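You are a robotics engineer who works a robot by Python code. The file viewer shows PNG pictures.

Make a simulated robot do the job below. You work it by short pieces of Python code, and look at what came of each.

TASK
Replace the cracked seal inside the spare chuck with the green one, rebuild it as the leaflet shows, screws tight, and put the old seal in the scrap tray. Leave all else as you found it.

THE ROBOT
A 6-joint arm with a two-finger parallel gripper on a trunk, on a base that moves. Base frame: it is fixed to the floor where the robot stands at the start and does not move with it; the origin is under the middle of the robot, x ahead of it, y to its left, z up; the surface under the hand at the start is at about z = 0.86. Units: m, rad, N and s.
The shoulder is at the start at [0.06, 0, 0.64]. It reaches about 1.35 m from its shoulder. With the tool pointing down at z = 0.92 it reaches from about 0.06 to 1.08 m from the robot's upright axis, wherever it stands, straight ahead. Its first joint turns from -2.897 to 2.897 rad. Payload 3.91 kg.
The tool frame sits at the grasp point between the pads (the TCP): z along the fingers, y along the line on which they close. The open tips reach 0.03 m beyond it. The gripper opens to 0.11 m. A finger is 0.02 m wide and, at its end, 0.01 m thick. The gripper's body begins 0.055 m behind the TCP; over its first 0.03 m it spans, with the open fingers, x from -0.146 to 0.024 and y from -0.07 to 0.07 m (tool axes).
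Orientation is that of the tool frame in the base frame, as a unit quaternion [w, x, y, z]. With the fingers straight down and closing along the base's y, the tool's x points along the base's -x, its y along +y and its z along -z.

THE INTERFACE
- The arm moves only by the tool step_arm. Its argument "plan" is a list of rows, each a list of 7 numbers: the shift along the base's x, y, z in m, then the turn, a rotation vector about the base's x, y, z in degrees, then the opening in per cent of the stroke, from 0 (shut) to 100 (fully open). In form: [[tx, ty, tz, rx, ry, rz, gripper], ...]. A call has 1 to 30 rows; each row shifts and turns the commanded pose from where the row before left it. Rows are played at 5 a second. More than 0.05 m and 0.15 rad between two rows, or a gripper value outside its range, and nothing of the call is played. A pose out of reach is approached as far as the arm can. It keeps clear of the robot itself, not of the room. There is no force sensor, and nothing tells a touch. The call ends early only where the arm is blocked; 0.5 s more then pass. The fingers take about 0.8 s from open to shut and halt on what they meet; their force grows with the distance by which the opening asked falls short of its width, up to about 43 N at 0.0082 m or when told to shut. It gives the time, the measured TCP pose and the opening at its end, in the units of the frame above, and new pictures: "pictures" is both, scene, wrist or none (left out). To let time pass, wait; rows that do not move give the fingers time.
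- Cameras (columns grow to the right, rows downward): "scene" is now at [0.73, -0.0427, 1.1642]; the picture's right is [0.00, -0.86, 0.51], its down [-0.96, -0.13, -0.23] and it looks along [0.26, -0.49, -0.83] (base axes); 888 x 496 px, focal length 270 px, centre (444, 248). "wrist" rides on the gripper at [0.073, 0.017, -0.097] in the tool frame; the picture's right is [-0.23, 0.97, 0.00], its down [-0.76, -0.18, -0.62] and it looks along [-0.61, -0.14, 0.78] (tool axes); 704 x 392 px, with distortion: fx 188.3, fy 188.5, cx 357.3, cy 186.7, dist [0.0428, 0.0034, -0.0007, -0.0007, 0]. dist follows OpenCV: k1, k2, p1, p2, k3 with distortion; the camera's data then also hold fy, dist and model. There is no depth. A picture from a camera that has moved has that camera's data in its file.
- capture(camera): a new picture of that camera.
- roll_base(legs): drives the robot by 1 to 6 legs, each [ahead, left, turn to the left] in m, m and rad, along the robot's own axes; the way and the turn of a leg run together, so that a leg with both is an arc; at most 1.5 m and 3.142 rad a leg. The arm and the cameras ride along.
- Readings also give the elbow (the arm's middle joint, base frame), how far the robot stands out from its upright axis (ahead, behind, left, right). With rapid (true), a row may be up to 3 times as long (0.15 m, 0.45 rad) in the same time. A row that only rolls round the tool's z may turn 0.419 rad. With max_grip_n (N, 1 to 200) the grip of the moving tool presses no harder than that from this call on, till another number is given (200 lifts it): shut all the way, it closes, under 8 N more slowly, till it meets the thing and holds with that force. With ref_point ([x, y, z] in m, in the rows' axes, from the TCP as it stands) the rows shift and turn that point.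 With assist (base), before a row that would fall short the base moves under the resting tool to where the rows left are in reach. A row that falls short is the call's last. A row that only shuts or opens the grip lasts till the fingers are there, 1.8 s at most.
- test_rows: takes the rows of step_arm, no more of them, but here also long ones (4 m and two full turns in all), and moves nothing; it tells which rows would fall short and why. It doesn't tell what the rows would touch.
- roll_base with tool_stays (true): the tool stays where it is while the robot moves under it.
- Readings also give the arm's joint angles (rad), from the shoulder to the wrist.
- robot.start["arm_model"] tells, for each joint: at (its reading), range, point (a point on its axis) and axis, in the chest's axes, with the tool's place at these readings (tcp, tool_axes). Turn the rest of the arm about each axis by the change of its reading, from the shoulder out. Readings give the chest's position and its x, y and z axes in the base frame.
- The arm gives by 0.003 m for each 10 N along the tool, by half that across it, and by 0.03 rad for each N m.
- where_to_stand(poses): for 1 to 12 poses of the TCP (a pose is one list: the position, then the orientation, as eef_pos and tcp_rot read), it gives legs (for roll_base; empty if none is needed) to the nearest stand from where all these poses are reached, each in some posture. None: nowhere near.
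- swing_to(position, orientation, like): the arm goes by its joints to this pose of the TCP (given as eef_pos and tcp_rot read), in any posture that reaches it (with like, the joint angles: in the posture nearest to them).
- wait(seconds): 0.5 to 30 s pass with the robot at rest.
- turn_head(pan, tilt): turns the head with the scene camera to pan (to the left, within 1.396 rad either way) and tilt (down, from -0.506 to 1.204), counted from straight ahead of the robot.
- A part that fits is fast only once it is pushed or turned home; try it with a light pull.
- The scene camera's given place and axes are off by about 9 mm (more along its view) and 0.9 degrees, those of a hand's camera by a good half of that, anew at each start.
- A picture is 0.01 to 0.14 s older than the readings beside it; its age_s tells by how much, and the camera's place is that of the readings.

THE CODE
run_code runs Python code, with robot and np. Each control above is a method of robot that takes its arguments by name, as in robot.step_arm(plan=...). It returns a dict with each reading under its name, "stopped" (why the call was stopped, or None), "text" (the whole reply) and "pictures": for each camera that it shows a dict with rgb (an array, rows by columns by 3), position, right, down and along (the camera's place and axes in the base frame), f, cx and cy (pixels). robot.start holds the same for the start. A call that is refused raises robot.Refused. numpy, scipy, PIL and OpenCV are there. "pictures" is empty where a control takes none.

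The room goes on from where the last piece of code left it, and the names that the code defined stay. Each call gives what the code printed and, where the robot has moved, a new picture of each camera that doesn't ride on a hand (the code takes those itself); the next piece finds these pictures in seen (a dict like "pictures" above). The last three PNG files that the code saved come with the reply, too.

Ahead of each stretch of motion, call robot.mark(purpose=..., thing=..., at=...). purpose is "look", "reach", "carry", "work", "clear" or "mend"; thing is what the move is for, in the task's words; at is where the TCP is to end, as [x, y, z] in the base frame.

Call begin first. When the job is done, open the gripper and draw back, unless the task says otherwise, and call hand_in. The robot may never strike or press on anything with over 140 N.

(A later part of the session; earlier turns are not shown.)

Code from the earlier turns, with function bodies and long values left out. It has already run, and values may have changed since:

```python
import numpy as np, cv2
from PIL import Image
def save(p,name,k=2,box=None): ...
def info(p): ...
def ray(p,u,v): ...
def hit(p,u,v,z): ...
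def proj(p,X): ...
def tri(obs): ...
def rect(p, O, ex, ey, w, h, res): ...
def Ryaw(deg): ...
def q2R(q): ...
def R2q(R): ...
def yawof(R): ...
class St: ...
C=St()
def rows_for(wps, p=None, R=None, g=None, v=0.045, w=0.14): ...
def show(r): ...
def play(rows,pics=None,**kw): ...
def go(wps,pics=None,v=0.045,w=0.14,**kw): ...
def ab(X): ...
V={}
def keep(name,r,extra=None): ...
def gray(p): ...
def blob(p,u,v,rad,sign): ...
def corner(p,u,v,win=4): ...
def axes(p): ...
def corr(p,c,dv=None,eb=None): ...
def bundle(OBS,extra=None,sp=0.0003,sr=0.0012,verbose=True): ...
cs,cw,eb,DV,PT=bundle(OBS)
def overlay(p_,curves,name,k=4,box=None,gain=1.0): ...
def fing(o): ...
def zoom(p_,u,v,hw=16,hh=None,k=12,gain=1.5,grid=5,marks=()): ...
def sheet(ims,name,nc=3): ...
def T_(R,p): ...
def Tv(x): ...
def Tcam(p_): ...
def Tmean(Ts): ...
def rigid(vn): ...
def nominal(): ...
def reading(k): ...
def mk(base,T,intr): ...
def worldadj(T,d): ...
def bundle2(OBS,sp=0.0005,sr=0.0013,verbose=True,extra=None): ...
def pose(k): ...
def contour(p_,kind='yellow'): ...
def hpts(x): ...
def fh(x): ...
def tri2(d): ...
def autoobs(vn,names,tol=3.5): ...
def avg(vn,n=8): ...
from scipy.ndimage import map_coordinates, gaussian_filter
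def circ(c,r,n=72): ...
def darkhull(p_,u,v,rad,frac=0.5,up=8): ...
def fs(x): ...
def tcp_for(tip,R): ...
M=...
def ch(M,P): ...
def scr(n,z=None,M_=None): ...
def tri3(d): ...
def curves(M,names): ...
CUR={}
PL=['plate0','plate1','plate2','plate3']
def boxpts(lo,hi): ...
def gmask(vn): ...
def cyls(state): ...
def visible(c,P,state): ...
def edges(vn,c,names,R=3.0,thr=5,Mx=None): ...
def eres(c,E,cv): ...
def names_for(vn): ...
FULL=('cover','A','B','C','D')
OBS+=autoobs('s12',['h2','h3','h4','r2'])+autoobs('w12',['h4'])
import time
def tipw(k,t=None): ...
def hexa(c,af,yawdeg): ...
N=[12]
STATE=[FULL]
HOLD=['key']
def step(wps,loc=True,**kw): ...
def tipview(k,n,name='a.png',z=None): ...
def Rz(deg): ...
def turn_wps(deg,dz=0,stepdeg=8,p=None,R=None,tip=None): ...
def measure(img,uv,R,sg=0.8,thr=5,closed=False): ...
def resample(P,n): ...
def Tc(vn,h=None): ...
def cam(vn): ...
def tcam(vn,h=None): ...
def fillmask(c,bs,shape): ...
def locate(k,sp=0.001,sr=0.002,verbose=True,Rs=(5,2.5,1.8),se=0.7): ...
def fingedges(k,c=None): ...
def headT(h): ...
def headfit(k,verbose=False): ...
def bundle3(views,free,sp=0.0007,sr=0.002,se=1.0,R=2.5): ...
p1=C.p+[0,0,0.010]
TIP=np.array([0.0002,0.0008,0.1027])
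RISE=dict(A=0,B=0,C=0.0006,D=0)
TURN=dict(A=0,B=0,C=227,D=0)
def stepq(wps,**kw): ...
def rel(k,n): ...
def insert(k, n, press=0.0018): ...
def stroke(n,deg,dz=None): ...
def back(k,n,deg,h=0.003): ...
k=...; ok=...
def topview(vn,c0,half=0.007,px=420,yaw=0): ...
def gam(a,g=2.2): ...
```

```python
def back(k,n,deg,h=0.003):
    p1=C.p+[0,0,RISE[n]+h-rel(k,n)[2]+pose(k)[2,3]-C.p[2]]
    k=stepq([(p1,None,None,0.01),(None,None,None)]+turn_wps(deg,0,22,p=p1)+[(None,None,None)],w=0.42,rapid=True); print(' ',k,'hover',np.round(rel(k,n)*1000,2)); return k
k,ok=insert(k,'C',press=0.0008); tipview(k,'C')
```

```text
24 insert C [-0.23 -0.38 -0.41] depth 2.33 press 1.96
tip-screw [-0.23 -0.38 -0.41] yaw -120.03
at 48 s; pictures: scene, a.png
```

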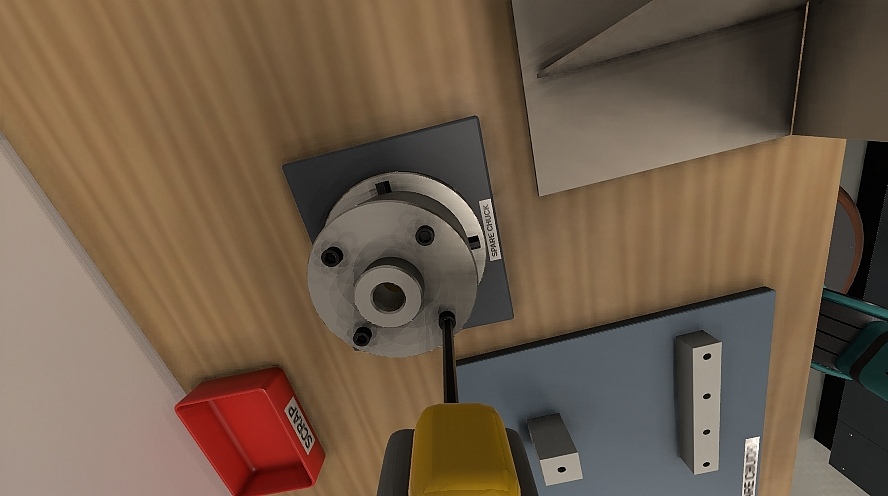

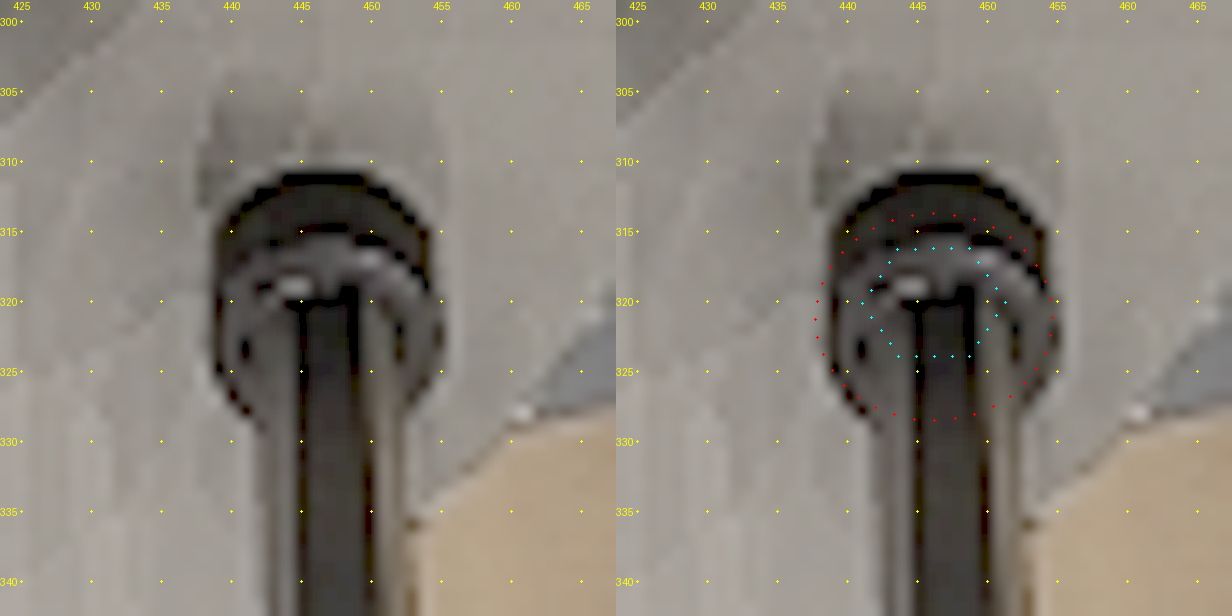

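```python
k,z=stroke('C',240); tipview(k,'C')
```

```text
25 stroke C total 947 [-0.4  -0.71  0.13] rise 2.68 press 1.84 yaw lag -0.15 open 0.0171
tip-screw [-0.4  -0.71  0.13] yaw 119.95
at 51 s; pictures: scene, a.png
```

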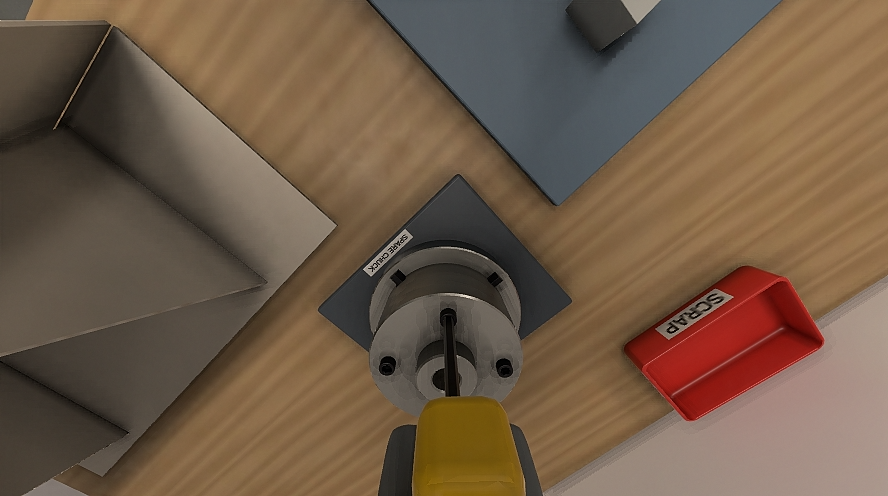

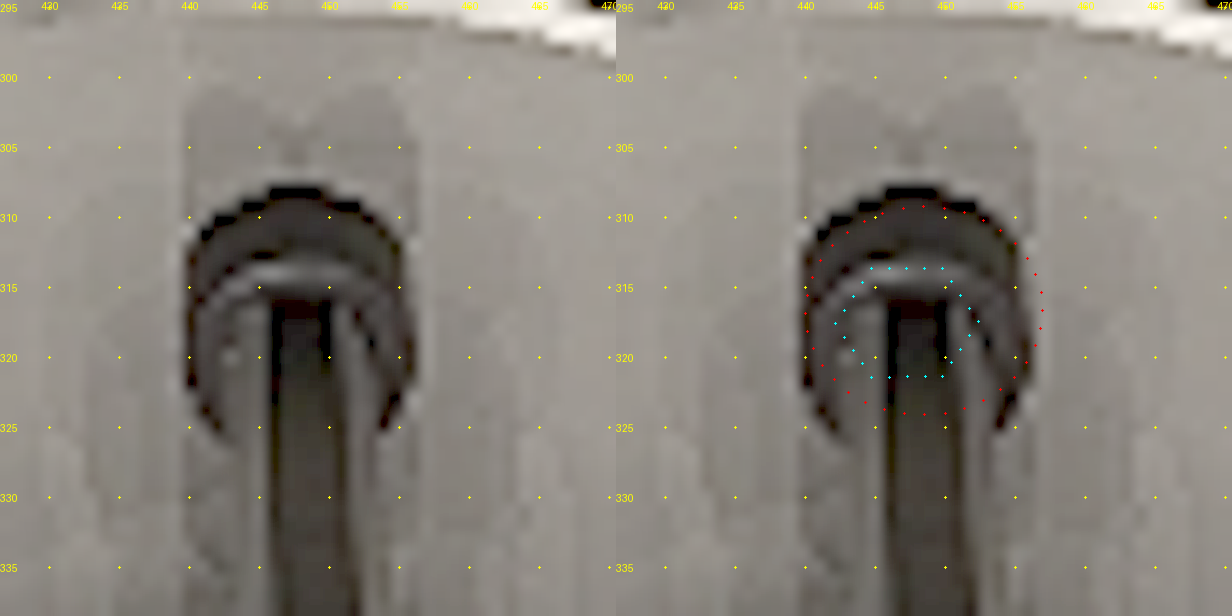

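```python
RISE['C']=z
for i in range(4):
    k=back(k,'C',-240,0.0025); k,ok=insert(k,'C',0.0012)
    if not ok: break
    k,z=stroke('C',240); dz=z-RISE['C']; RISE['C']=z
    if dz<0.00045: break
tipview(k,'C',z=M['zs']+RISE['C'])
```

```text
26 hover [-0.12  0.17  6.97]
  27 insert C [-0.15 -0.46  0.18] depth 2.50 press 3.09
  28 stroke C total 1187 [-0.46 -0.74  0.73] rise 3.28 press 2.97 yaw lag -0.42 open 0.0171
  29 hover [-0.09 -0.2   8.56]
  30 insert C [-0.13 -0.52  0.82] depth 2.46 press 4.11
  31 stroke C total 1427 [-0.5  -0.73  1.39] rise 3.94 press 4.03 yaw lag -0.04 open 0.0171
  32 hover [0.24 0.25 9.33]
  33 insert C [-0.12 -0.51  1.44] depth 2.50 press 4.18
  34 stroke C total 1667 [-0.13 -0.87  1.49] rise 4.04 press 3.55 yaw lag 0.11 open 0.0171
tip-screw [-0.13 -0.87  1.49] yaw 119.69
at 72 s; pictures: scene, a.png
```

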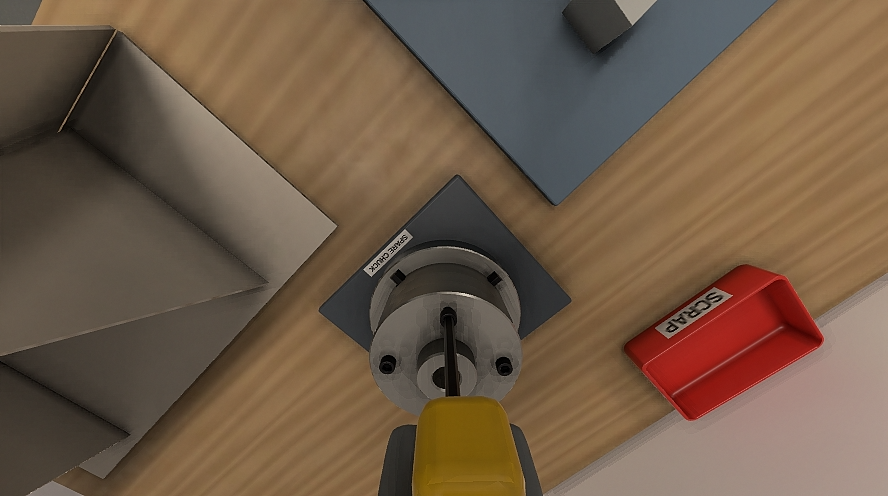

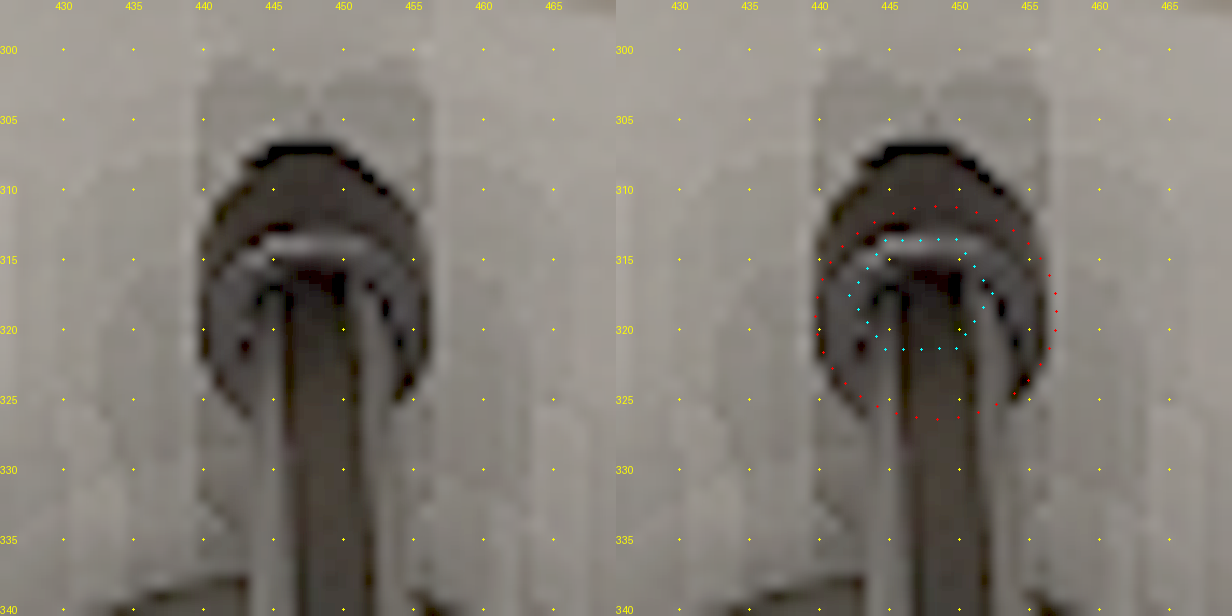

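```python
print('leaflet corner',tri2(dict(s0=(676,316),s5=(222,156))))
RISE['C']=0.004
def sync(k): C.p=pose(k)[:3,3].copy()
def back(k,n,deg,h=0.0025):
    p1=C.p+[0,0,RISE[n]+h-rel(k,n)[2]+0.0006]
    k=stepq([(p1,None,None,0.01),(None,None,None)]+turn_wps(deg,0,22,p=p1)+[(None,None,None)],w=0.42,rapid=True); sync(k); print(' ',k,'hover',np.round(rel(k,n)*1000,2)); return k
def transfer(k,n0,n,yaw,dyaw,clear=0.016):
    # lift off screw n0, cross to screw n while the wrist turns by dyaw
    C.p=C.p+[0,0,pose(k)[2,3]-C.p[2]-0.0006]
    t0=C.p+C.R@TIP; t0[2]=M['zs']+clear; t1=scr(n)+[0,0,clear]; R=C.R; wps=[(t0-R@TIP,None,None,0.02),(None,None,None)]
    m=int(np.ceil(max(abs(dyaw)/22,np.linalg.norm(t1-t0)/0.02)))
    for i in range(1,m+1):
        s=min(1,i/max(1,m-3)); s=s*s*(3-2*s); Q=Rz(dyaw*i/m)@R; t=t0+(t1-t0)*s
        if i>m-2: t=t+[0,0,(RISE[n]+0.005-clear)*(i-m+2)/3]
        wps.append((t-Q@TIP,Q,None))
    wps+=[(scr(n)+[0,0,RISE[n]+0.004]-Q@TIP,None,None),(None,None,None)]
    robot.mark(purpose='reach',thing='screw',at=wps[-2][0].tolist())
    k=stepq(wps,w=0.42,rapid=True); sync(k); print(' ',k,'over',n,np.round(rel(k,n)*1000,2),'yaw %.1f'%yawof(pose(k)[:3,:3]),C.last['stands out'],C.last['joint angles']); return k
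k=transfer(k,'C','B',None,-167.3-yawof(C.R)); tipview(k,'B')
```

```text
leaflet corner (array([ 0.7316264 , -0.16710186,  1.12390609]), [0.0006, 0.0006])
  35 over B [-1.2  -0.23  3.51] yaw -167.4 [0.916, 0.305, 0.305, 0.446] [0.431, 0.438, 0.0, 1.025, -0.003, 1.679, 2.077]
tip-screw [-1.2  -0.23  3.51] yaw -167.42
at 76 s; pictures: scene, a.png
```

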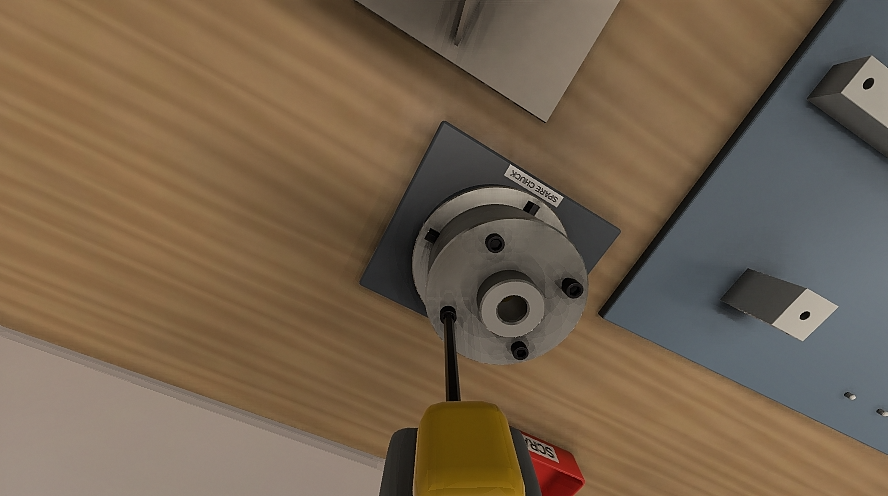

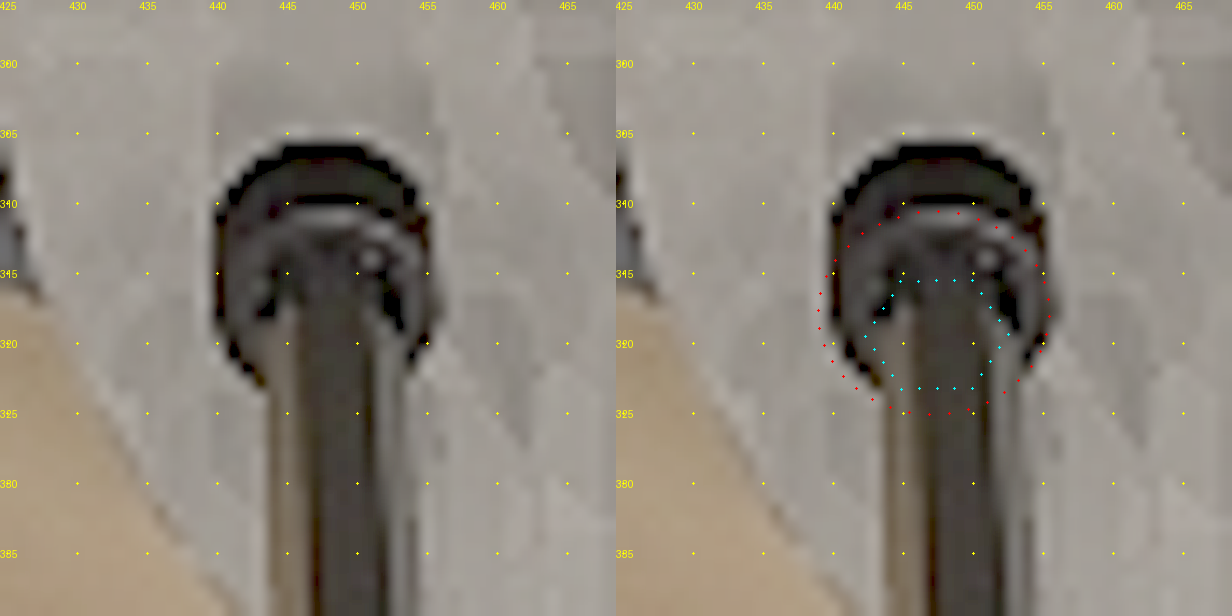

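```python
TIP=np.array([0.0002,0.0005,0.1027])
def stroke(n,deg,dz=None,slow=0):
    dz=deg/360*0.001 if dz is None else dz; wps=[]; p,R=None,None; rest=deg
    if slow:
        wps=turn_wps(np.sign(deg)*slow,0,8); p,R=wps[-1][:2]; rest=deg-np.sign(deg)*slow
    k=stepq(wps+turn_wps(rest,dz,21,p=p,R=R)+[(None,None,None)],w=0.42,rapid=True); e=rel(k,n); TURN[n]+=deg
    print(' ',k,'stroke',n,'total %.0f'%TURN[n],np.round(e*1000,2),'rise %.2f'%((e[2]+0.00255)*1000),'press %.2f'%((pose(k)[2,3]-C.p[2])*1000),'yaw lag %.2f'%((yawof(C.R)-yawof(pose(k)[:3,:3])+180)%360-180),'open',C.last['opening'],'q7',C.last['joint angles'][6])
    return k,e[2]+0.00255
def unscrew(k,n,strokes):
    robot.mark(purpose='work',thing='screw',at=(scr(n)+[0,0,0.1]).tolist())
    for i,dg in enumerate(strokes):
        if i: k=back(k,n,-dg)
        k,ok=insert(k,n,0.0012)
        if not ok: print('not in'); return k
        k,z=stroke(n,dg,dz=min(dg/360*.001,max(0,.004-RISE[n])),slow=16 if TURN[n]==0 else 0); RISE[n]=z
        if C.last['stopped']: return k
    return k
k=unscrew(k,'B',[286,300,300,300,300]); tipview(k,'B',z=M['zs']+RISE['B'])
```

```text
trim [ 0.38 -0.08  1.45]
  37 insert B [-0.39  0.18 -2.63] depth 2.63 press 1.12
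  38 stroke B total 286 [-0.45 -0.09 -1.7 ] rise 0.85 press 1.25 yaw lag 0.17 open 0.0171 q7 -2.911
  39 hover [-0.21  0.11  3.48]
  40 insert B [-0.57  0.02 -1.63] depth 2.48 press 1.32
  41 stroke B total 586 [-0.52 -0.05 -0.79] rise 1.76 press 1.32 yaw lag -0.23 open 0.0171 q7 -2.918
  42 hover [1.14 0.03 4.19]
  trim [0.17 0.28 3.72]
  44 insert B [-0.66 -0.06 -0.85] depth 2.61 press 1.65
  45 stroke B total 886 [-0.58 -0.06 -0.08] rise 2.47 press 1.59 yaw lag -0.17 open 0.0171 q7 -2.92
  46 hover [-0.14 -0.07  5.11]
  47 insert B [-0.62 -0.11 -0.09] depth 2.55 press 1.25
  48 stroke B total 1186 [-0.57 -0.05  0.77] rise 3.32 press 1.27 yaw lag -0.02 open 0.0171 q7 -2.915
  49 hover [-0.46 -0.41  5.86]
  50 insert B [-0.56 -0.    0.81] depth 2.51 press 1.29
  51 stroke B total 1486 [-0.2   0.1   1.43] rise 3.98 press 1.23 yaw lag 0.51 open 0.0171 q7 -2.904
tip-screw [-0.2   0.1   1.43] yaw 118.19
at 115 s; pictures: scene, a.png
```

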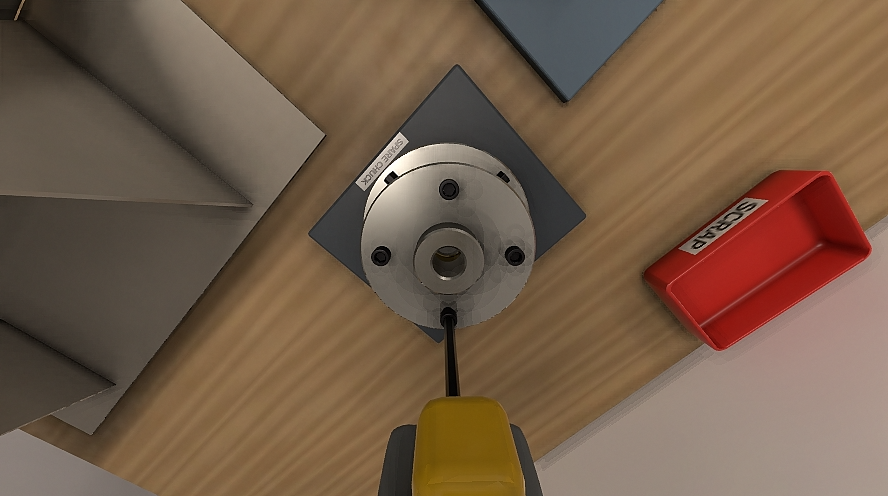

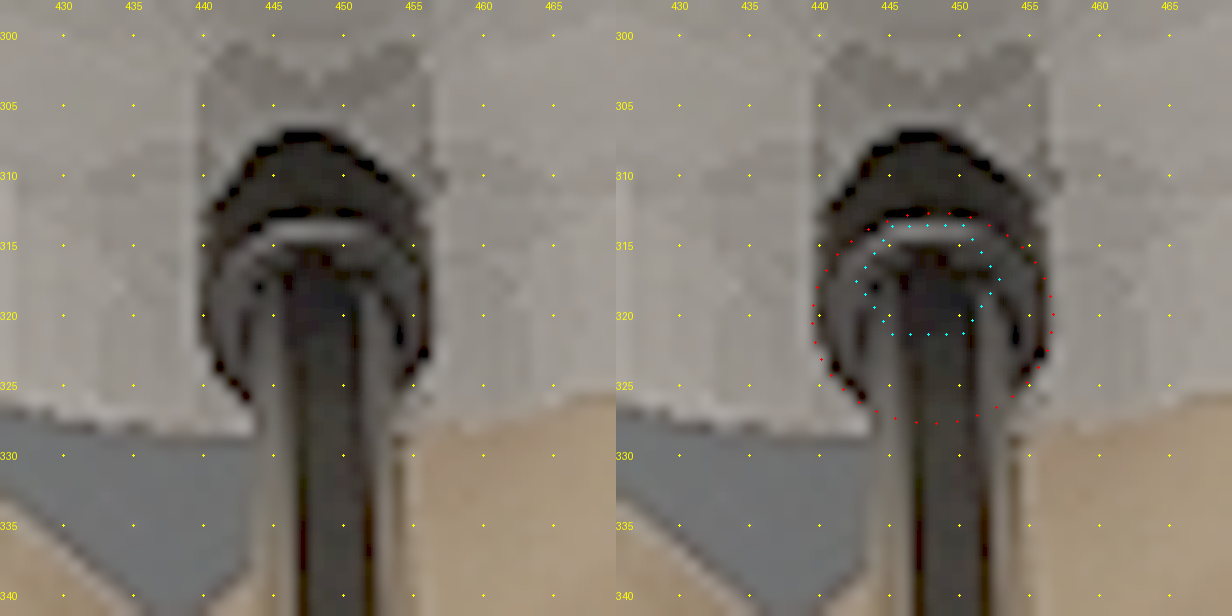

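```python
RISE['B']=0.004
k=transfer(k,'B','A',None,-167.3-yawof(C.R),clear=0.012)
k=unscrew(k,'A',[289,300,300,300,300]); tipview(k,'A',z=M['zs']+RISE['A'])
```

```text
52 over A [ 1.26 -0.31  2.49] yaw -167.4 [0.912, 0.305, 0.305, 0.396] [0.377, 0.387, 0.0, 1.103, 0.002, 1.649, 2.133]
  trim [ 0.44 -0.02  1.58]
  54 insert A [-0.29 -0.15 -2.34] depth 2.34 press 1.54
  55 stroke A total 289 [-0.69 -0.45 -2.12] rise 0.43 press 0.95 yaw lag 0.18 open 0.0171 q7 -2.909
  56 hover [-0.32  0.85  3.05]
  57 insert A [-0.42 -0.53 -1.78] depth 2.21 press 1.59
  58 stroke A total 589 [-0.72 -0.44 -1.3 ] rise 1.25 press 1.24 yaw lag 0.26 open 0.0171 q7 -2.909
  59 hover [-0.35 -0.75  3.2 ]
  60 insert A [-0.44 -0.63 -0.88] depth 2.13 press 1.67
  61 stroke A total 889 [-0.73 -0.43 -0.45] rise 2.10 press 1.27 yaw lag 0.40 open 0.0171 q7 -2.904
  62 hover [0.11 0.68 4.71]
  63 insert A [-0.48 -0.61 -0.09] depth 2.19 press 1.61
  64 stroke A total 1189 [-0.72 -0.43  0.39] rise 2.94 press 1.25 yaw lag 0.25 open 0.0171 q7 -2.908
  65 hover [-0.41 -0.88  5.55]
  66 insert A [-0.4  -0.46  0.79] depth 2.15 press 1.65
  67 stroke A total 1489 [-0.48 -0.14  1.1 ] rise 3.65 press 1.13 yaw lag 0.37 open 0.0171 q7 -2.906
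tip-screw [-0.48 -0.14  1.1 ] yaw 121.33
at 157 s; pictures: scene, a.png
```

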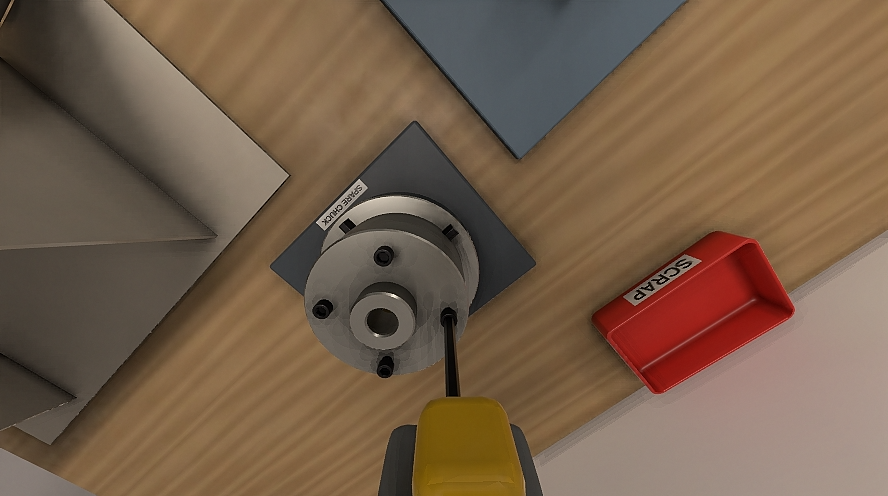

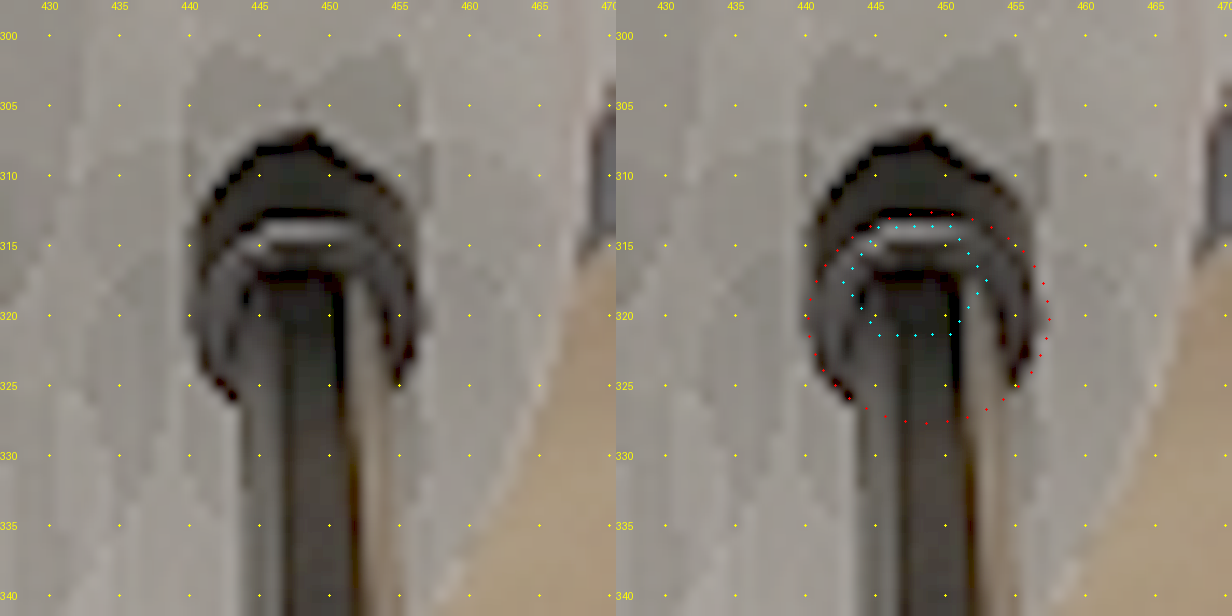

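```python
RISE['A']=0.004
k=transfer(k,'A','D',None,-107.3-yawof(C.R))
k=unscrew(k,'D',[224,240,240,240,180,180,180]); tipview(k,'D',z=M['zs']+RISE['D'])
```

```text
68 over D [-0.75  1.6   4.28] yaw -107.7 [0.827, 0.305, 0.305, 0.475] [0.464, 0.346, 0.0, 1.161, 0.002, 1.63, 1.002]
  trim [-0.24  0.13  2.4 ]
  70 insert D [-0.06  0.04 -2.79] depth 2.79 press 1.91
  71 stroke D total 224 [-0.38  0.16 -2.02] rise 0.53 press 2.07 yaw lag 0.50 open 0.0171 q7 -2.904
  72 hover [0.11 0.16 1.77]
  73 insert D [ 0.2   0.11 -2.07] depth 2.60 press 1.20
  74 stroke D total 464 [-0.54  0.14 -1.31] rise 1.24 press 1.29 yaw lag 0.13 open 0.0171 q7 -2.908
  75 hover [0.12 0.42 2.99]
  76 insert D [ 0.18  0.13 -1.19] depth 2.43 press 1.37
  77 stroke D total 704 [-0.28  0.21 -0.56] rise 1.99 press 1.33 yaw lag 0.15 open 0.0171 q7 -2.909
  78 hover [ 0.3  -0.23  5.02]
  79 insert D [ 0.05  0.12 -0.86] depth 2.86 press 0.94
  80 stroke D total 944 [-0.16  0.06 -0.06] rise 2.49 press 1.08 yaw lag -0.13 open 0.0171 q7 -2.915
  81 hover [-0.2   0.02  4.93]
  82 insert D [ 0.32  0.13 -0.05] depth 2.54 press 1.26
  83 stroke D total 1124 [-0.28  0.12  0.45] rise 3.00 press 1.27 yaw lag 0.17 open 0.0171 q7 -2.909
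  84 hover [ 0.07 -0.74  5.55]
  85 insert D [0.36 0.15 0.46] depth 2.55 press 1.25
  86 stroke D total 1304 [-0.33  0.19  0.95] rise 3.50 press 1.24 yaw lag 0.26 open 0.0171 q7 -2.908
  87 hover [0.15 0.02 5.35]
  88 insert D [0.37 0.1  0.96] depth 2.55 press 1.25
  89 stroke D total 1484 [-0.13  0.12  1.37] rise 3.92 press 1.17 yaw lag 0.16 open 0.0171 q7 -2.908
tip-screw [-0.13  0.12  1.37] yaw 116.54
at 205 s; pictures: scene, a.png
```

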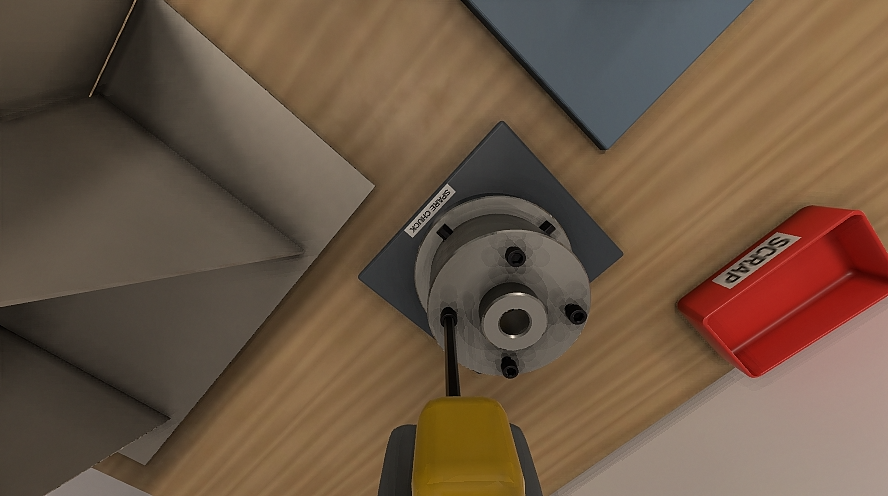

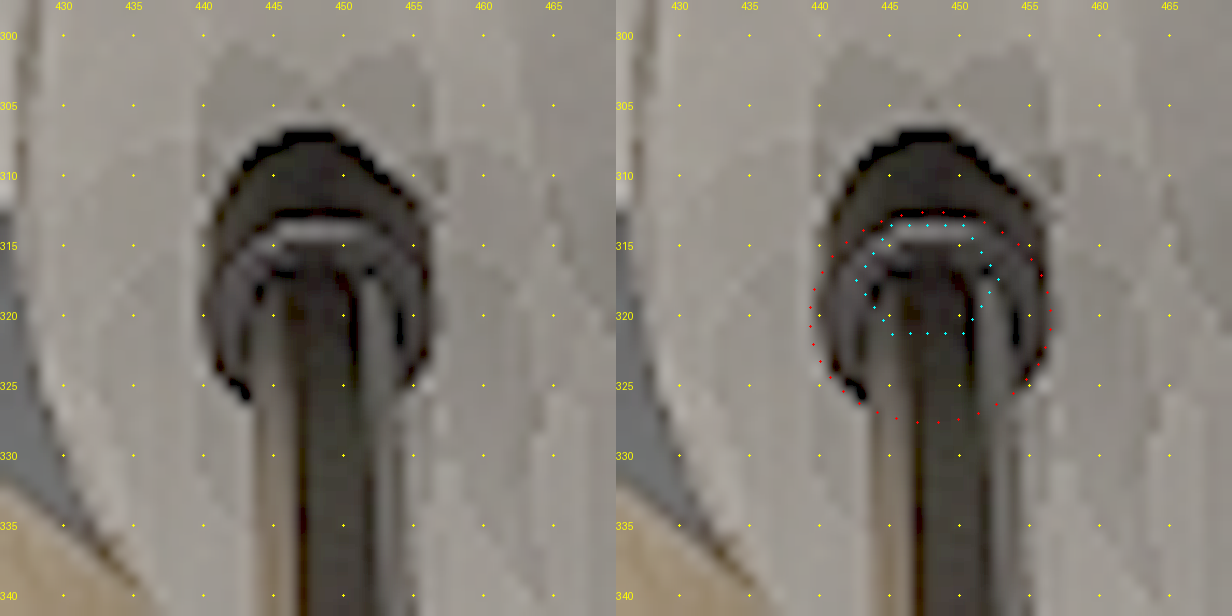

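```python
RISE['D']=0.004
M.update(mx=0.72565,my=0.0790,mphi=np.radians(-14.55),ra=0.012,rb2=0.0795,rz=0.888,bx=0.865,by=0.0401,bh=0.016,bz=0.910,m0=-0.0727,m1=0.2238,m2=-0.1013,m3=0.38,mz=0.8702)
def mt(M,P):
    P=np.asarray(P,float); c,s=np.cos(M['mphi']),np.sin(M['mphi'])
    return np.stack([M['mx']+c*P[...,0]-s*P[...,1],M['my']+s*P[...,0]+c*P[...,1],P[...,2]],-1)
def side(a0,a1,b0,b1,z,i,n):
    c=np.array([[a1,b0,z],[a1,b1,z],[a0,b1,z],[a0,b0,z]]); t=np.linspace(.08,.92,n)[:,None]; return c[i]*(1-t)+c[(i+1)%4]*t
for i in range(4):
    CUR['rack%d'%i]=lambda M,i=i: mt(M,side(-M['ra'],M['ra'],-M['rb2'],M['rb2'],M['rz'],i,24 if i%2==0 else 8))
    CUR['mat%d'%i]=lambda M,i=i: mt(M,side(M['m0'],M['m1'],M['m2'],M['m3'],M['mz'],i,24))
    CUR['blk%d'%i]=lambda M,i=i: mt(dict(M,mx=M['bx'],my=M['by']),side(-M['bh'],M['bh'],-M['bh'],M['bh'],M['bz'],i,10))
MAT=[n+str(i) for n in('rack','mat','blk') for i in range(4)]
def names_for(vn):
    st=V[vn].get('state',()); z=V[vn].get('zone','chuck'); out=list(V[vn].get('extra',[]))
    if z in('chuck','both'): out+=PL+['flange']+(['cover','boss','bore'] if 'cover' in st else [])
    if z in('mat','both'): out+=MAT
    return out
def edges(vn,c,names,R=3.0,thr=5,Mx=None):
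    img=V[vn]['rgb'].astype(np.float32); sg=0.8 if vn[0]=='s' else 0.5
    img=cv2.GaussianBlur(img,(0,0),sg); H,W_=img.shape[:2]; gm=gmask(vn) if rigid(vn) else np.zeros((H,W_)); res={}
    ts=np.arange(-R-.5,R+.51,0.25)
    for n,P in curves(Mx or M,names).items():
        D=P-c['position']; zc=D@c['along']; front=(zc/np.linalg.norm(D,axis=1))>0.4
        if front.sum()<2: continue
        with np.errstate(all='ignore'):
            uv=proj(c,P); t=np.gradient(uv,axis=0); t/=np.linalg.norm(t,axis=1)[:,None]; nn=np.stack([t[:,1],-t[:,0]],1)
        front=front&np.r_[front[1:],True]&np.r_[True,front[:-1]]
        ok=front&(uv[:,0]>5)&(uv[:,0]<W_-6)&(uv[:,1]>5)&(uv[:,1]<H-6)&visible(c,P,V[vn].get('state',()))
        I=np.where(ok)[0]; I=I[gm[uv[I,1].astype(int),uv[I,0].astype(int)]==0]
        if len(I)==0: continue
        S=uv[I,None,None]+nn[I,None,None]*ts[None,:,None,None]+t[I,None,None]*np.array([-1.5,-.5,.5,1.5])[None,None,:,None]
        pr=np.stack([map_coordinates(img[...,k],[S[...,1],S[...,0]],order=1,mode='nearest').mean(2) for k in range(3)],-1)
        g=np.linalg.norm(pr[:,4:]-pr[:,:-4],axis=2); tt=ts[2:-2]; j=np.argmax(g*np.exp(-(tt/(R*1.3))**2),1); e=[]
        for a,i in enumerate(I):
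            k=j[a]
            while 0<k<len(tt)-1 and max(g[a,k-1],g[a,k+1])>g[a,k]: k+=1 if g[a,k+1]>g[a,k-1] else -1
            if k in(0,len(tt)-1) or g[a,k]<thr: continue
            y0,y1,y2=g[a,k-1:k+2]; off=tt[k]+0.125*(y0-y2)/(y0-2*y1+y2-1e-9); e.append((i,*(uv[i]+nn[i]*off),*nn[i]))
        if e: e=np.array(e); res[n]=(e[:,0].astype(int),e[:,1:3],e[:,3:5])
    return res
ZONE=['chuck']; EXTRA=[[]]
def step(wps,loc=True,**kw):
    N[0]+=1; k=str(N[0]); r=go(wps,'both',**kw)
    for c_,p in r['pictures'].items():
        q=dict(p); q.update(tcp=np.array(r['eef_pos']),R=q2R(r['tcp_rot']),head=r['head pan, tilt'],cam=c_,open=r['opening'],cp=C.p.copy(),cR=C.R.copy(),held=HOLD[0],state=STATE[0],zone=ZONE[0],extra=list(EXTRA[0])); V[c_[0]+k]=q
    headfit(k)
    if loc: locate(k)
    return k
def modelview(vn,X,hw=120,kk=3,extra=()):
    c=cam(vn); u,v=proj(c,X); cv=[P[(P-c['position'])@c['along']>0.03] for P in curves(M,names_for(vn)).values()]
    return zoom(V[vn],u,v,hw,hw,kk,1.3,0,[proj(c,np.vstack(cv))]+[proj(c,P) for P in extra])
Rb=Ryaw(75.5); hole=np.array([M['bx'],M['by'],M['bz']])
C.p=C.p+[0,0,pose(k)[2,3]-C.p[2]-0.0006]
goal=tcp_for(hole+[0,0,0.006],Rb)
robot.mark(purpose='carry',thing='hex key',at=goal.tolist()); ZONE[0]='both'
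k=step([(C.p+[0,0,0.018],None,None,0.01),([0.858,-0.11,1.072],Ryaw(98),None),([goal[0],goal[1]-0.03,1.05],Ryaw(79),None),(goal+[0,0,0.008],Rb,None),(goal,None,None),(None,None,None)])
sheet([modelview('s'+k,hole,150,3),modelview('w'+k,hole,150,3)],'a.png')
```

```text
t 207.6 pos [0.8647, 0.0418, 1.0189] err [-0.8  1.6  0.2] yaw 75.05 zax [ 4.0e-04  2.8e-03 -1.0e+00] open 0.0171 q [0.187, 0.058, 0.0, 1.602, 0.003, 1.48, -1.909] stopped None
pose 90 [0.8653 0.0419 1.0185] vs read [ 0.6  0.7 -0.1 -0.3  2.4 -0.8] vs cmd [-0.3  1.7 -0.2] [ 1.8  1.6 -8.5] head [1.  0.1] med 0.21 n 234
at 208 s; pictures: scene, a.png
```

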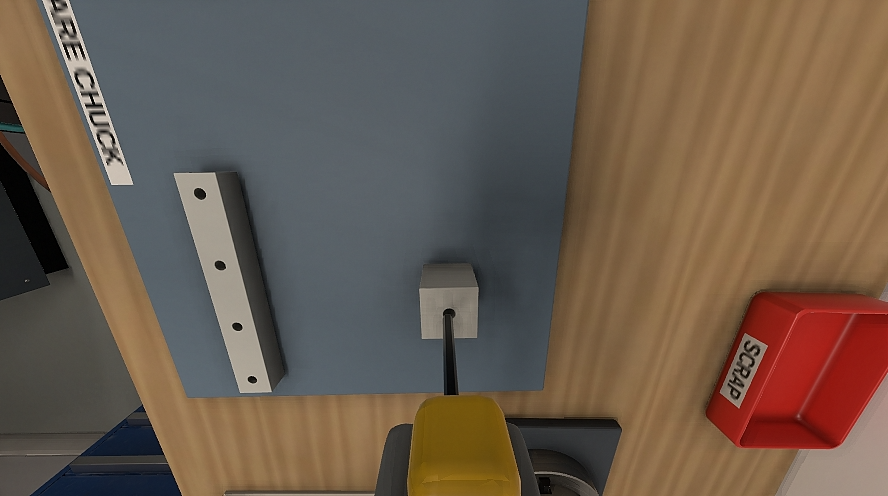

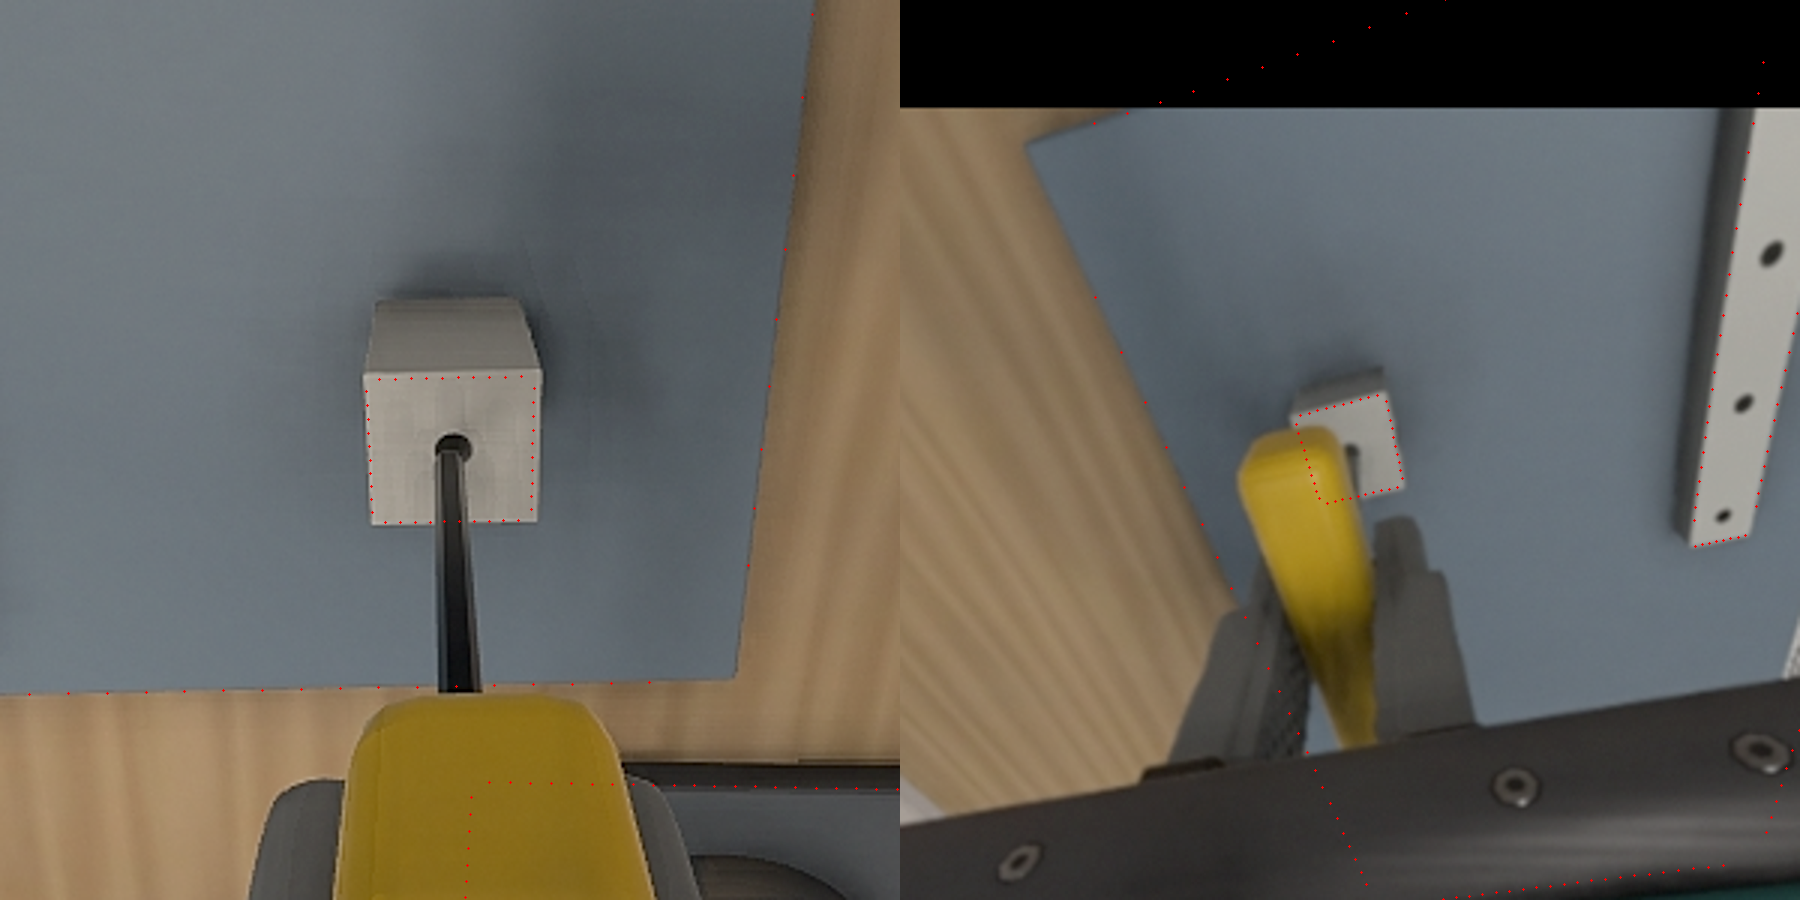

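```python
M['bh']=0.017
OBS+=autoobs('s90',['h1','h2','h3','h4'])+autoobs('w90',['h1','h2','h3'])
for vn in('s7','w7','s8','w8','s9','w9'): V[vn]['state']=FULL; V[vn]['zone']='mat'
for vn in('s11','w11','s12','w12','s35','w35','s51','w51','s89','w89'): V[vn]['zone']='both'
CV=['s0','s1','s7','s8','w8','s9','w9']+[c+k_ for k_ in('11','12','15','16','35','51','89','90') for c in 'sw']
t0=time.time()
for it in range(2): bundle3(CV,list(M),se=1.2)
print(time.time()-t0)
hole=np.array([M['bx'],M['by'],M['bz']]); print(np.round((tipw(k)-hole)*1000,2),PT['key'])
print({n:np.round(PT[n],4).tolist() for n in('h1','h2','h3','h4')})
c=cam('s'+k); u,v=proj(c,hole); zoom(V['s'+k],u,v,20,20,16,1.8,5,[proj(c,circ(hole,.0035,36)),proj(c,hexa(tipw(k),.005,75))]).save('a.png')
```

```text
cost 515.3 n 5455
cs [-3.06 -3.4  -8.19 -4.68  7.25 11.55 -1.   -0.75 -0.84] +- [0.15 0.29 0.79 0.87 0.87 1.2  0.23 0.27 0.99]
cw [ 5.9   4.41  2.79 -2.77 10.6   1.79 -0.14 -0.97 -0.08]
eb [0.11 0.09 0.11] fing [-0.04  0.69 -0.38] Ts [-0.0843  0.003  -0.0313] Tw [ 0.0663  0.0213 -0.098 ]
{'cx': 0.88257, 'cy': -0.19531, 'phi': -0.30239, 'rc': 0.04795, 'zc': 0.941, 'rb': 0.01758, 'zb': 0.95444, 'ri': 0.00874, 'rf': 0.06067, 'zf': 0.89062, 'zp': 0.86953, 'rs': 0.0048, 'zs': 0.94686, 'rbc': 0.03613, 'ha': 0.07483, 'hb': 0.08503, 'mx': 0.72572, 'my': 0.07896, 'mphi': -0.25461, 'ra': 0.01195, 'rb2': 0.07938, 'rz': 0.88795, 'bx': 0.86543, 'by': 0.04026, 'bh': 0.01699, 'bz': 0.90987, 'm0': -0.07418, 'm1': 0.22416, 'm2': -0.10152, 'm3': 0.37719, 'mz': 0.86947}
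{'10': [-0.4, 0.1, 0.1, 0.4, 0.6, -0.7], '11': [-0.6, 0.1, 0.5, 1.1, 0.0, 0.9], '12': [0.3, 0.2, 0.3, 0.6, -1.0, -0.4], '15': [-0.4, 0.1, 0.9, 0.8, -1.3, -0.1], '16': [0.2, 0.2, -0.2, 4.7, -1.0, 0.1], '35': [-1.0, 0.2, 0.5, 1.1, -2.4, -0.6], '51': [0.2, -0.4, -0.1, 4.3, -1.0, -0.7], '6': [-0.0, 0.5, 0.0, 1.0, 1.7, 0.1], '7': [-0.1, -0.0, -0.4, 0.3, 1.3, 1.3], '8': [0.1, -0.1, 0.0, 0.7, 0.5, -0.8], '89': [0.3, 1.1, -0.0, 0.7, -2.0, 0.5], '9': [-0.4, -0.1, -0.5, 0.4, 0.6, 0.4], '90': [0.3, 0.5, -0.4, -0.4, 1.3, -0.2], 's0': [0.2, 0.1, -0.3, 0.1, -0.0, 0.2], 's1': [0.1, 0.1, -0.1, -0.0, 0.1, -0.0], 's5': [-0.1, 0.1, 0.1, 0.3, 0.1, 0.3], 'w0': [-0.2, 0.0, -0.2, -0.2, 0.7, 0.3]}
{'s0': (287, 0.34), 's1': (279, 0.48), 's7': (160, 0.12), 's8': (135, 0.16), 'w8': (106, 0.17), 's9': (147, 0.15), 'w9': (102, 0.14), 's11': (362, 0.25), 'w11': (152, 0.3), 's12': (354, 0.29), 'w12': (217, 0.23), 's15': (262, 0.41), 'w15': (126, 0.21), 's16': (193, 0.33), 'w16': (209, 0.31), 's35': (349, 0.38), 'w35': (311, 0.21), 's51': (279, 0.36), 'w51': (128, 0.25), 's89': (273, 0.5), 'w89': (177, 0.27), 's90': (177, 0.16), 'w90': (85, 0.18)}
cost 505.7 n 5456
cs [-3.05 -3.43 -8.2  -5.26  7.73 11.74 -0.92 -0.59 -0.63] +- [0.14 0.29 0.79 0.82 0.83 1.19 0.22 0.25 0.91]
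cw [ 5.74  4.47  2.77 -3.31 10.37  1.87 -0.28 -0.82 -0.1 ]
eb [0.19 0.11 0.18] fing [-0.03  0.7  -0.36] Ts [-0.0844  0.003  -0.0312] Tw [ 0.0663  0.0212 -0.0981]
{'cx': 0.88258, 'cy': -0.19542, 'phi': -0.30257, 'rc': 0.04793, 'zc': 0.94101, 'rb': 0.01757, 'zb': 0.95448, 'ri': 0.00874, 'rf': 0.06066, 'zf': 0.89064, 'zp': 0.86951, 'rs': 0.00479, 'zs': 0.94691, 'rbc': 0.03612, 'ha': 0.07483, 'hb': 0.08501, 'mx': 0.72582, 'my': 0.07889, 'mphi': -0.25457, 'ra': 0.01194, 'rb2': 0.07937, 'rz': 0.88798, 'bx': 0.86546, 'by': 0.04015, 'bh': 0.01698, 'bz': 0.90985, 'm0': -0.07475, 'm1': 0.22428, 'm2': -0.10158, 'm3': 0.37786, 'mz': 0.86915}
{'10': [-0.3, -0.0, 0.1, 0.2, 0.1, -0.8], '11': [-0.5, 0.1, 0.5, 0.4, 0.2, 0.7], '12': [0.3, 0.2, 0.3, -0.2, -0.9, -0.5], '15': [-0.4, 0.0, 0.9, 0.6, -1.3, -0.2], '16': [0.1, 0.2, -0.2, 3.8, -1.3, 0.0], '35': [-0.6, 0.2, 0.3, 0.9, -0.3, -0.4], '51': [0.3, -0.5, -0.1, 4.1, -0.3, -0.8], '6': [-0.2, 0.5, 0.1, 1.0, 0.9, -0.0], '7': [-0.0, -0.1, -0.3, 0.5, 1.1, 1.3], '8': [0.1, -0.2, 0.1, 0.5, -0.5, -1.0], '89': [0.5, 0.9, -0.1, 1.2, -0.8, 0.7], '9': [-0.4, -0.1, -0.5, 0.1, 0.1, 0.4], '90': [0.1, 0.3, -0.3, 0.4, 0.1, -0.3], 's0': [0.2, 0.1, -0.3, -0.3, 0.6, 0.1], 's1': [0.0, -0.1, -0.1, 0.2, 0.0, -0.0], 's5': [-0.1, 0.0, 0.1, 0.3, 0.0, 0.1], 'w0': [-0.2, -0.0, -0.2, -0.3, 0.8, 0.2]}
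{'s0': (287, 0.34), 's1': (274, 0.49), 's7': (159, 0.12), 's8': (136, 0.16), 'w8': (106, 0.16), 's9': (147, 0.16), 'w9': (100, 0.12), 's11': (362, 0.24), 'w11': (152, 0.3), 's12': (353, 0.28), 'w12': (216, 0.23), 's15': (262, 0.42), 'w15': (125, 0.22), 's16': (194, 0.34), 'w16': (209, 0.31), 's35': (357, 0.43), 'w35': (309, 0.18), 's51': (278, 0.37), 'w51': (128, 0.24), 's89': (273, 0.46), 'w89': (178, 0.28), 's90': (180, 0.16), 'w90': (86, 0.17)}
113.06475043296814
[-1.1   1.62  6.  ] [0.86509929 0.04001839 0.91005617]
{'h1': [0.7426, 0.1443, 0.8879], 'h2': [0.7313, 0.1007, 0.8879], 'h3': [0.72, 0.0572, 0.8879], 'h4': [0.7088, 0.0136, 0.888]}
at 208 s; pictures: a.png
```

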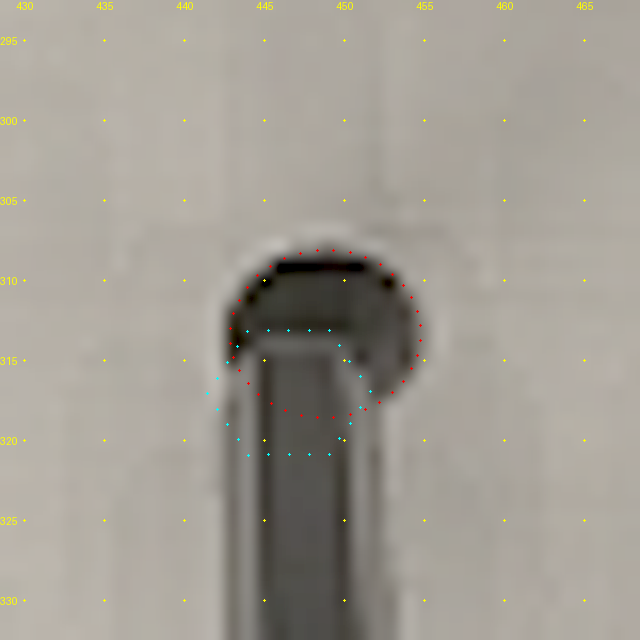

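```python
TIP=np.array([0.0004,0.0001,0.1026]); hole=np.array([0.8653,0.0401,0.910]); sync(k)
e=tipw(k)-hole; print(e)
k=step([(C.p-e+[0,0,0.0015],None,None),(None,None,None)]); e=tipw(k)-hole; print(np.round(e*1000,2))
if np.hypot(*e[:2])<0.0011:
    k=step([(C.p-[e[0],e[1],0.0005],None,None),(C.p-[e[0],e[1],0.007],None,None,0.0035),(None,None,None)]); e=tipw(k)-hole; print(np.round(e*1000,2))
c=cam('s'+k); u,v=proj(c,hole); zoom(V['s'+k],u,v,20,20,16,1.8,5,[proj(c,circ(hole,.0035,36)),proj(c,hexa(tipw(k),.005,75))]).save('a.png')
```

```text
[-0.00060272  0.00137482  0.00594055]
t 208.1 pos [0.8649, 0.0396, 1.0144] err [-0.6 -0.5  0.3] yaw 75.14 zax [ 4.0e-04  2.8e-03 -1.0e+00] open 0.0171 q [0.188, 0.061, 0.0, 1.607, 0.003, 1.471, -1.913] stopped None
pose 91 [0.8655 0.0395 1.0138] vs read [ 0.5  0.2  0.1  0.4 -0.4 -0.3] vs cmd [ 0.1 -0.6 -0.3] [ 3.8 -0.7 -7.6] head [1.  0.1] med 0.14 n 258
[ 0.11 -0.54  1.23]
t 209.0 pos [0.8661, 0.039, 1.0064] err [ 0.7 -1.7 -0.7] yaw 75.14 zax [ 4.0e-04  2.8e-03 -1.0e+00] open 0.0171 q [0.188, 0.061, 0.0, 1.62, 0.003, 1.459, -1.913] stopped None
pose 92 [0.8658 0.0393 1.0067] vs read [ 0.1  0.5  0.1  0.7 -0.4 -0.7] vs cmd [ 0.5 -1.4 -0.4] [ 3.5  0.  -7.3] head [1.  0.1] med 0.17 n 248
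[ 0.34 -0.83 -5.89]
at 209 s; pictures: scene, a.png
```

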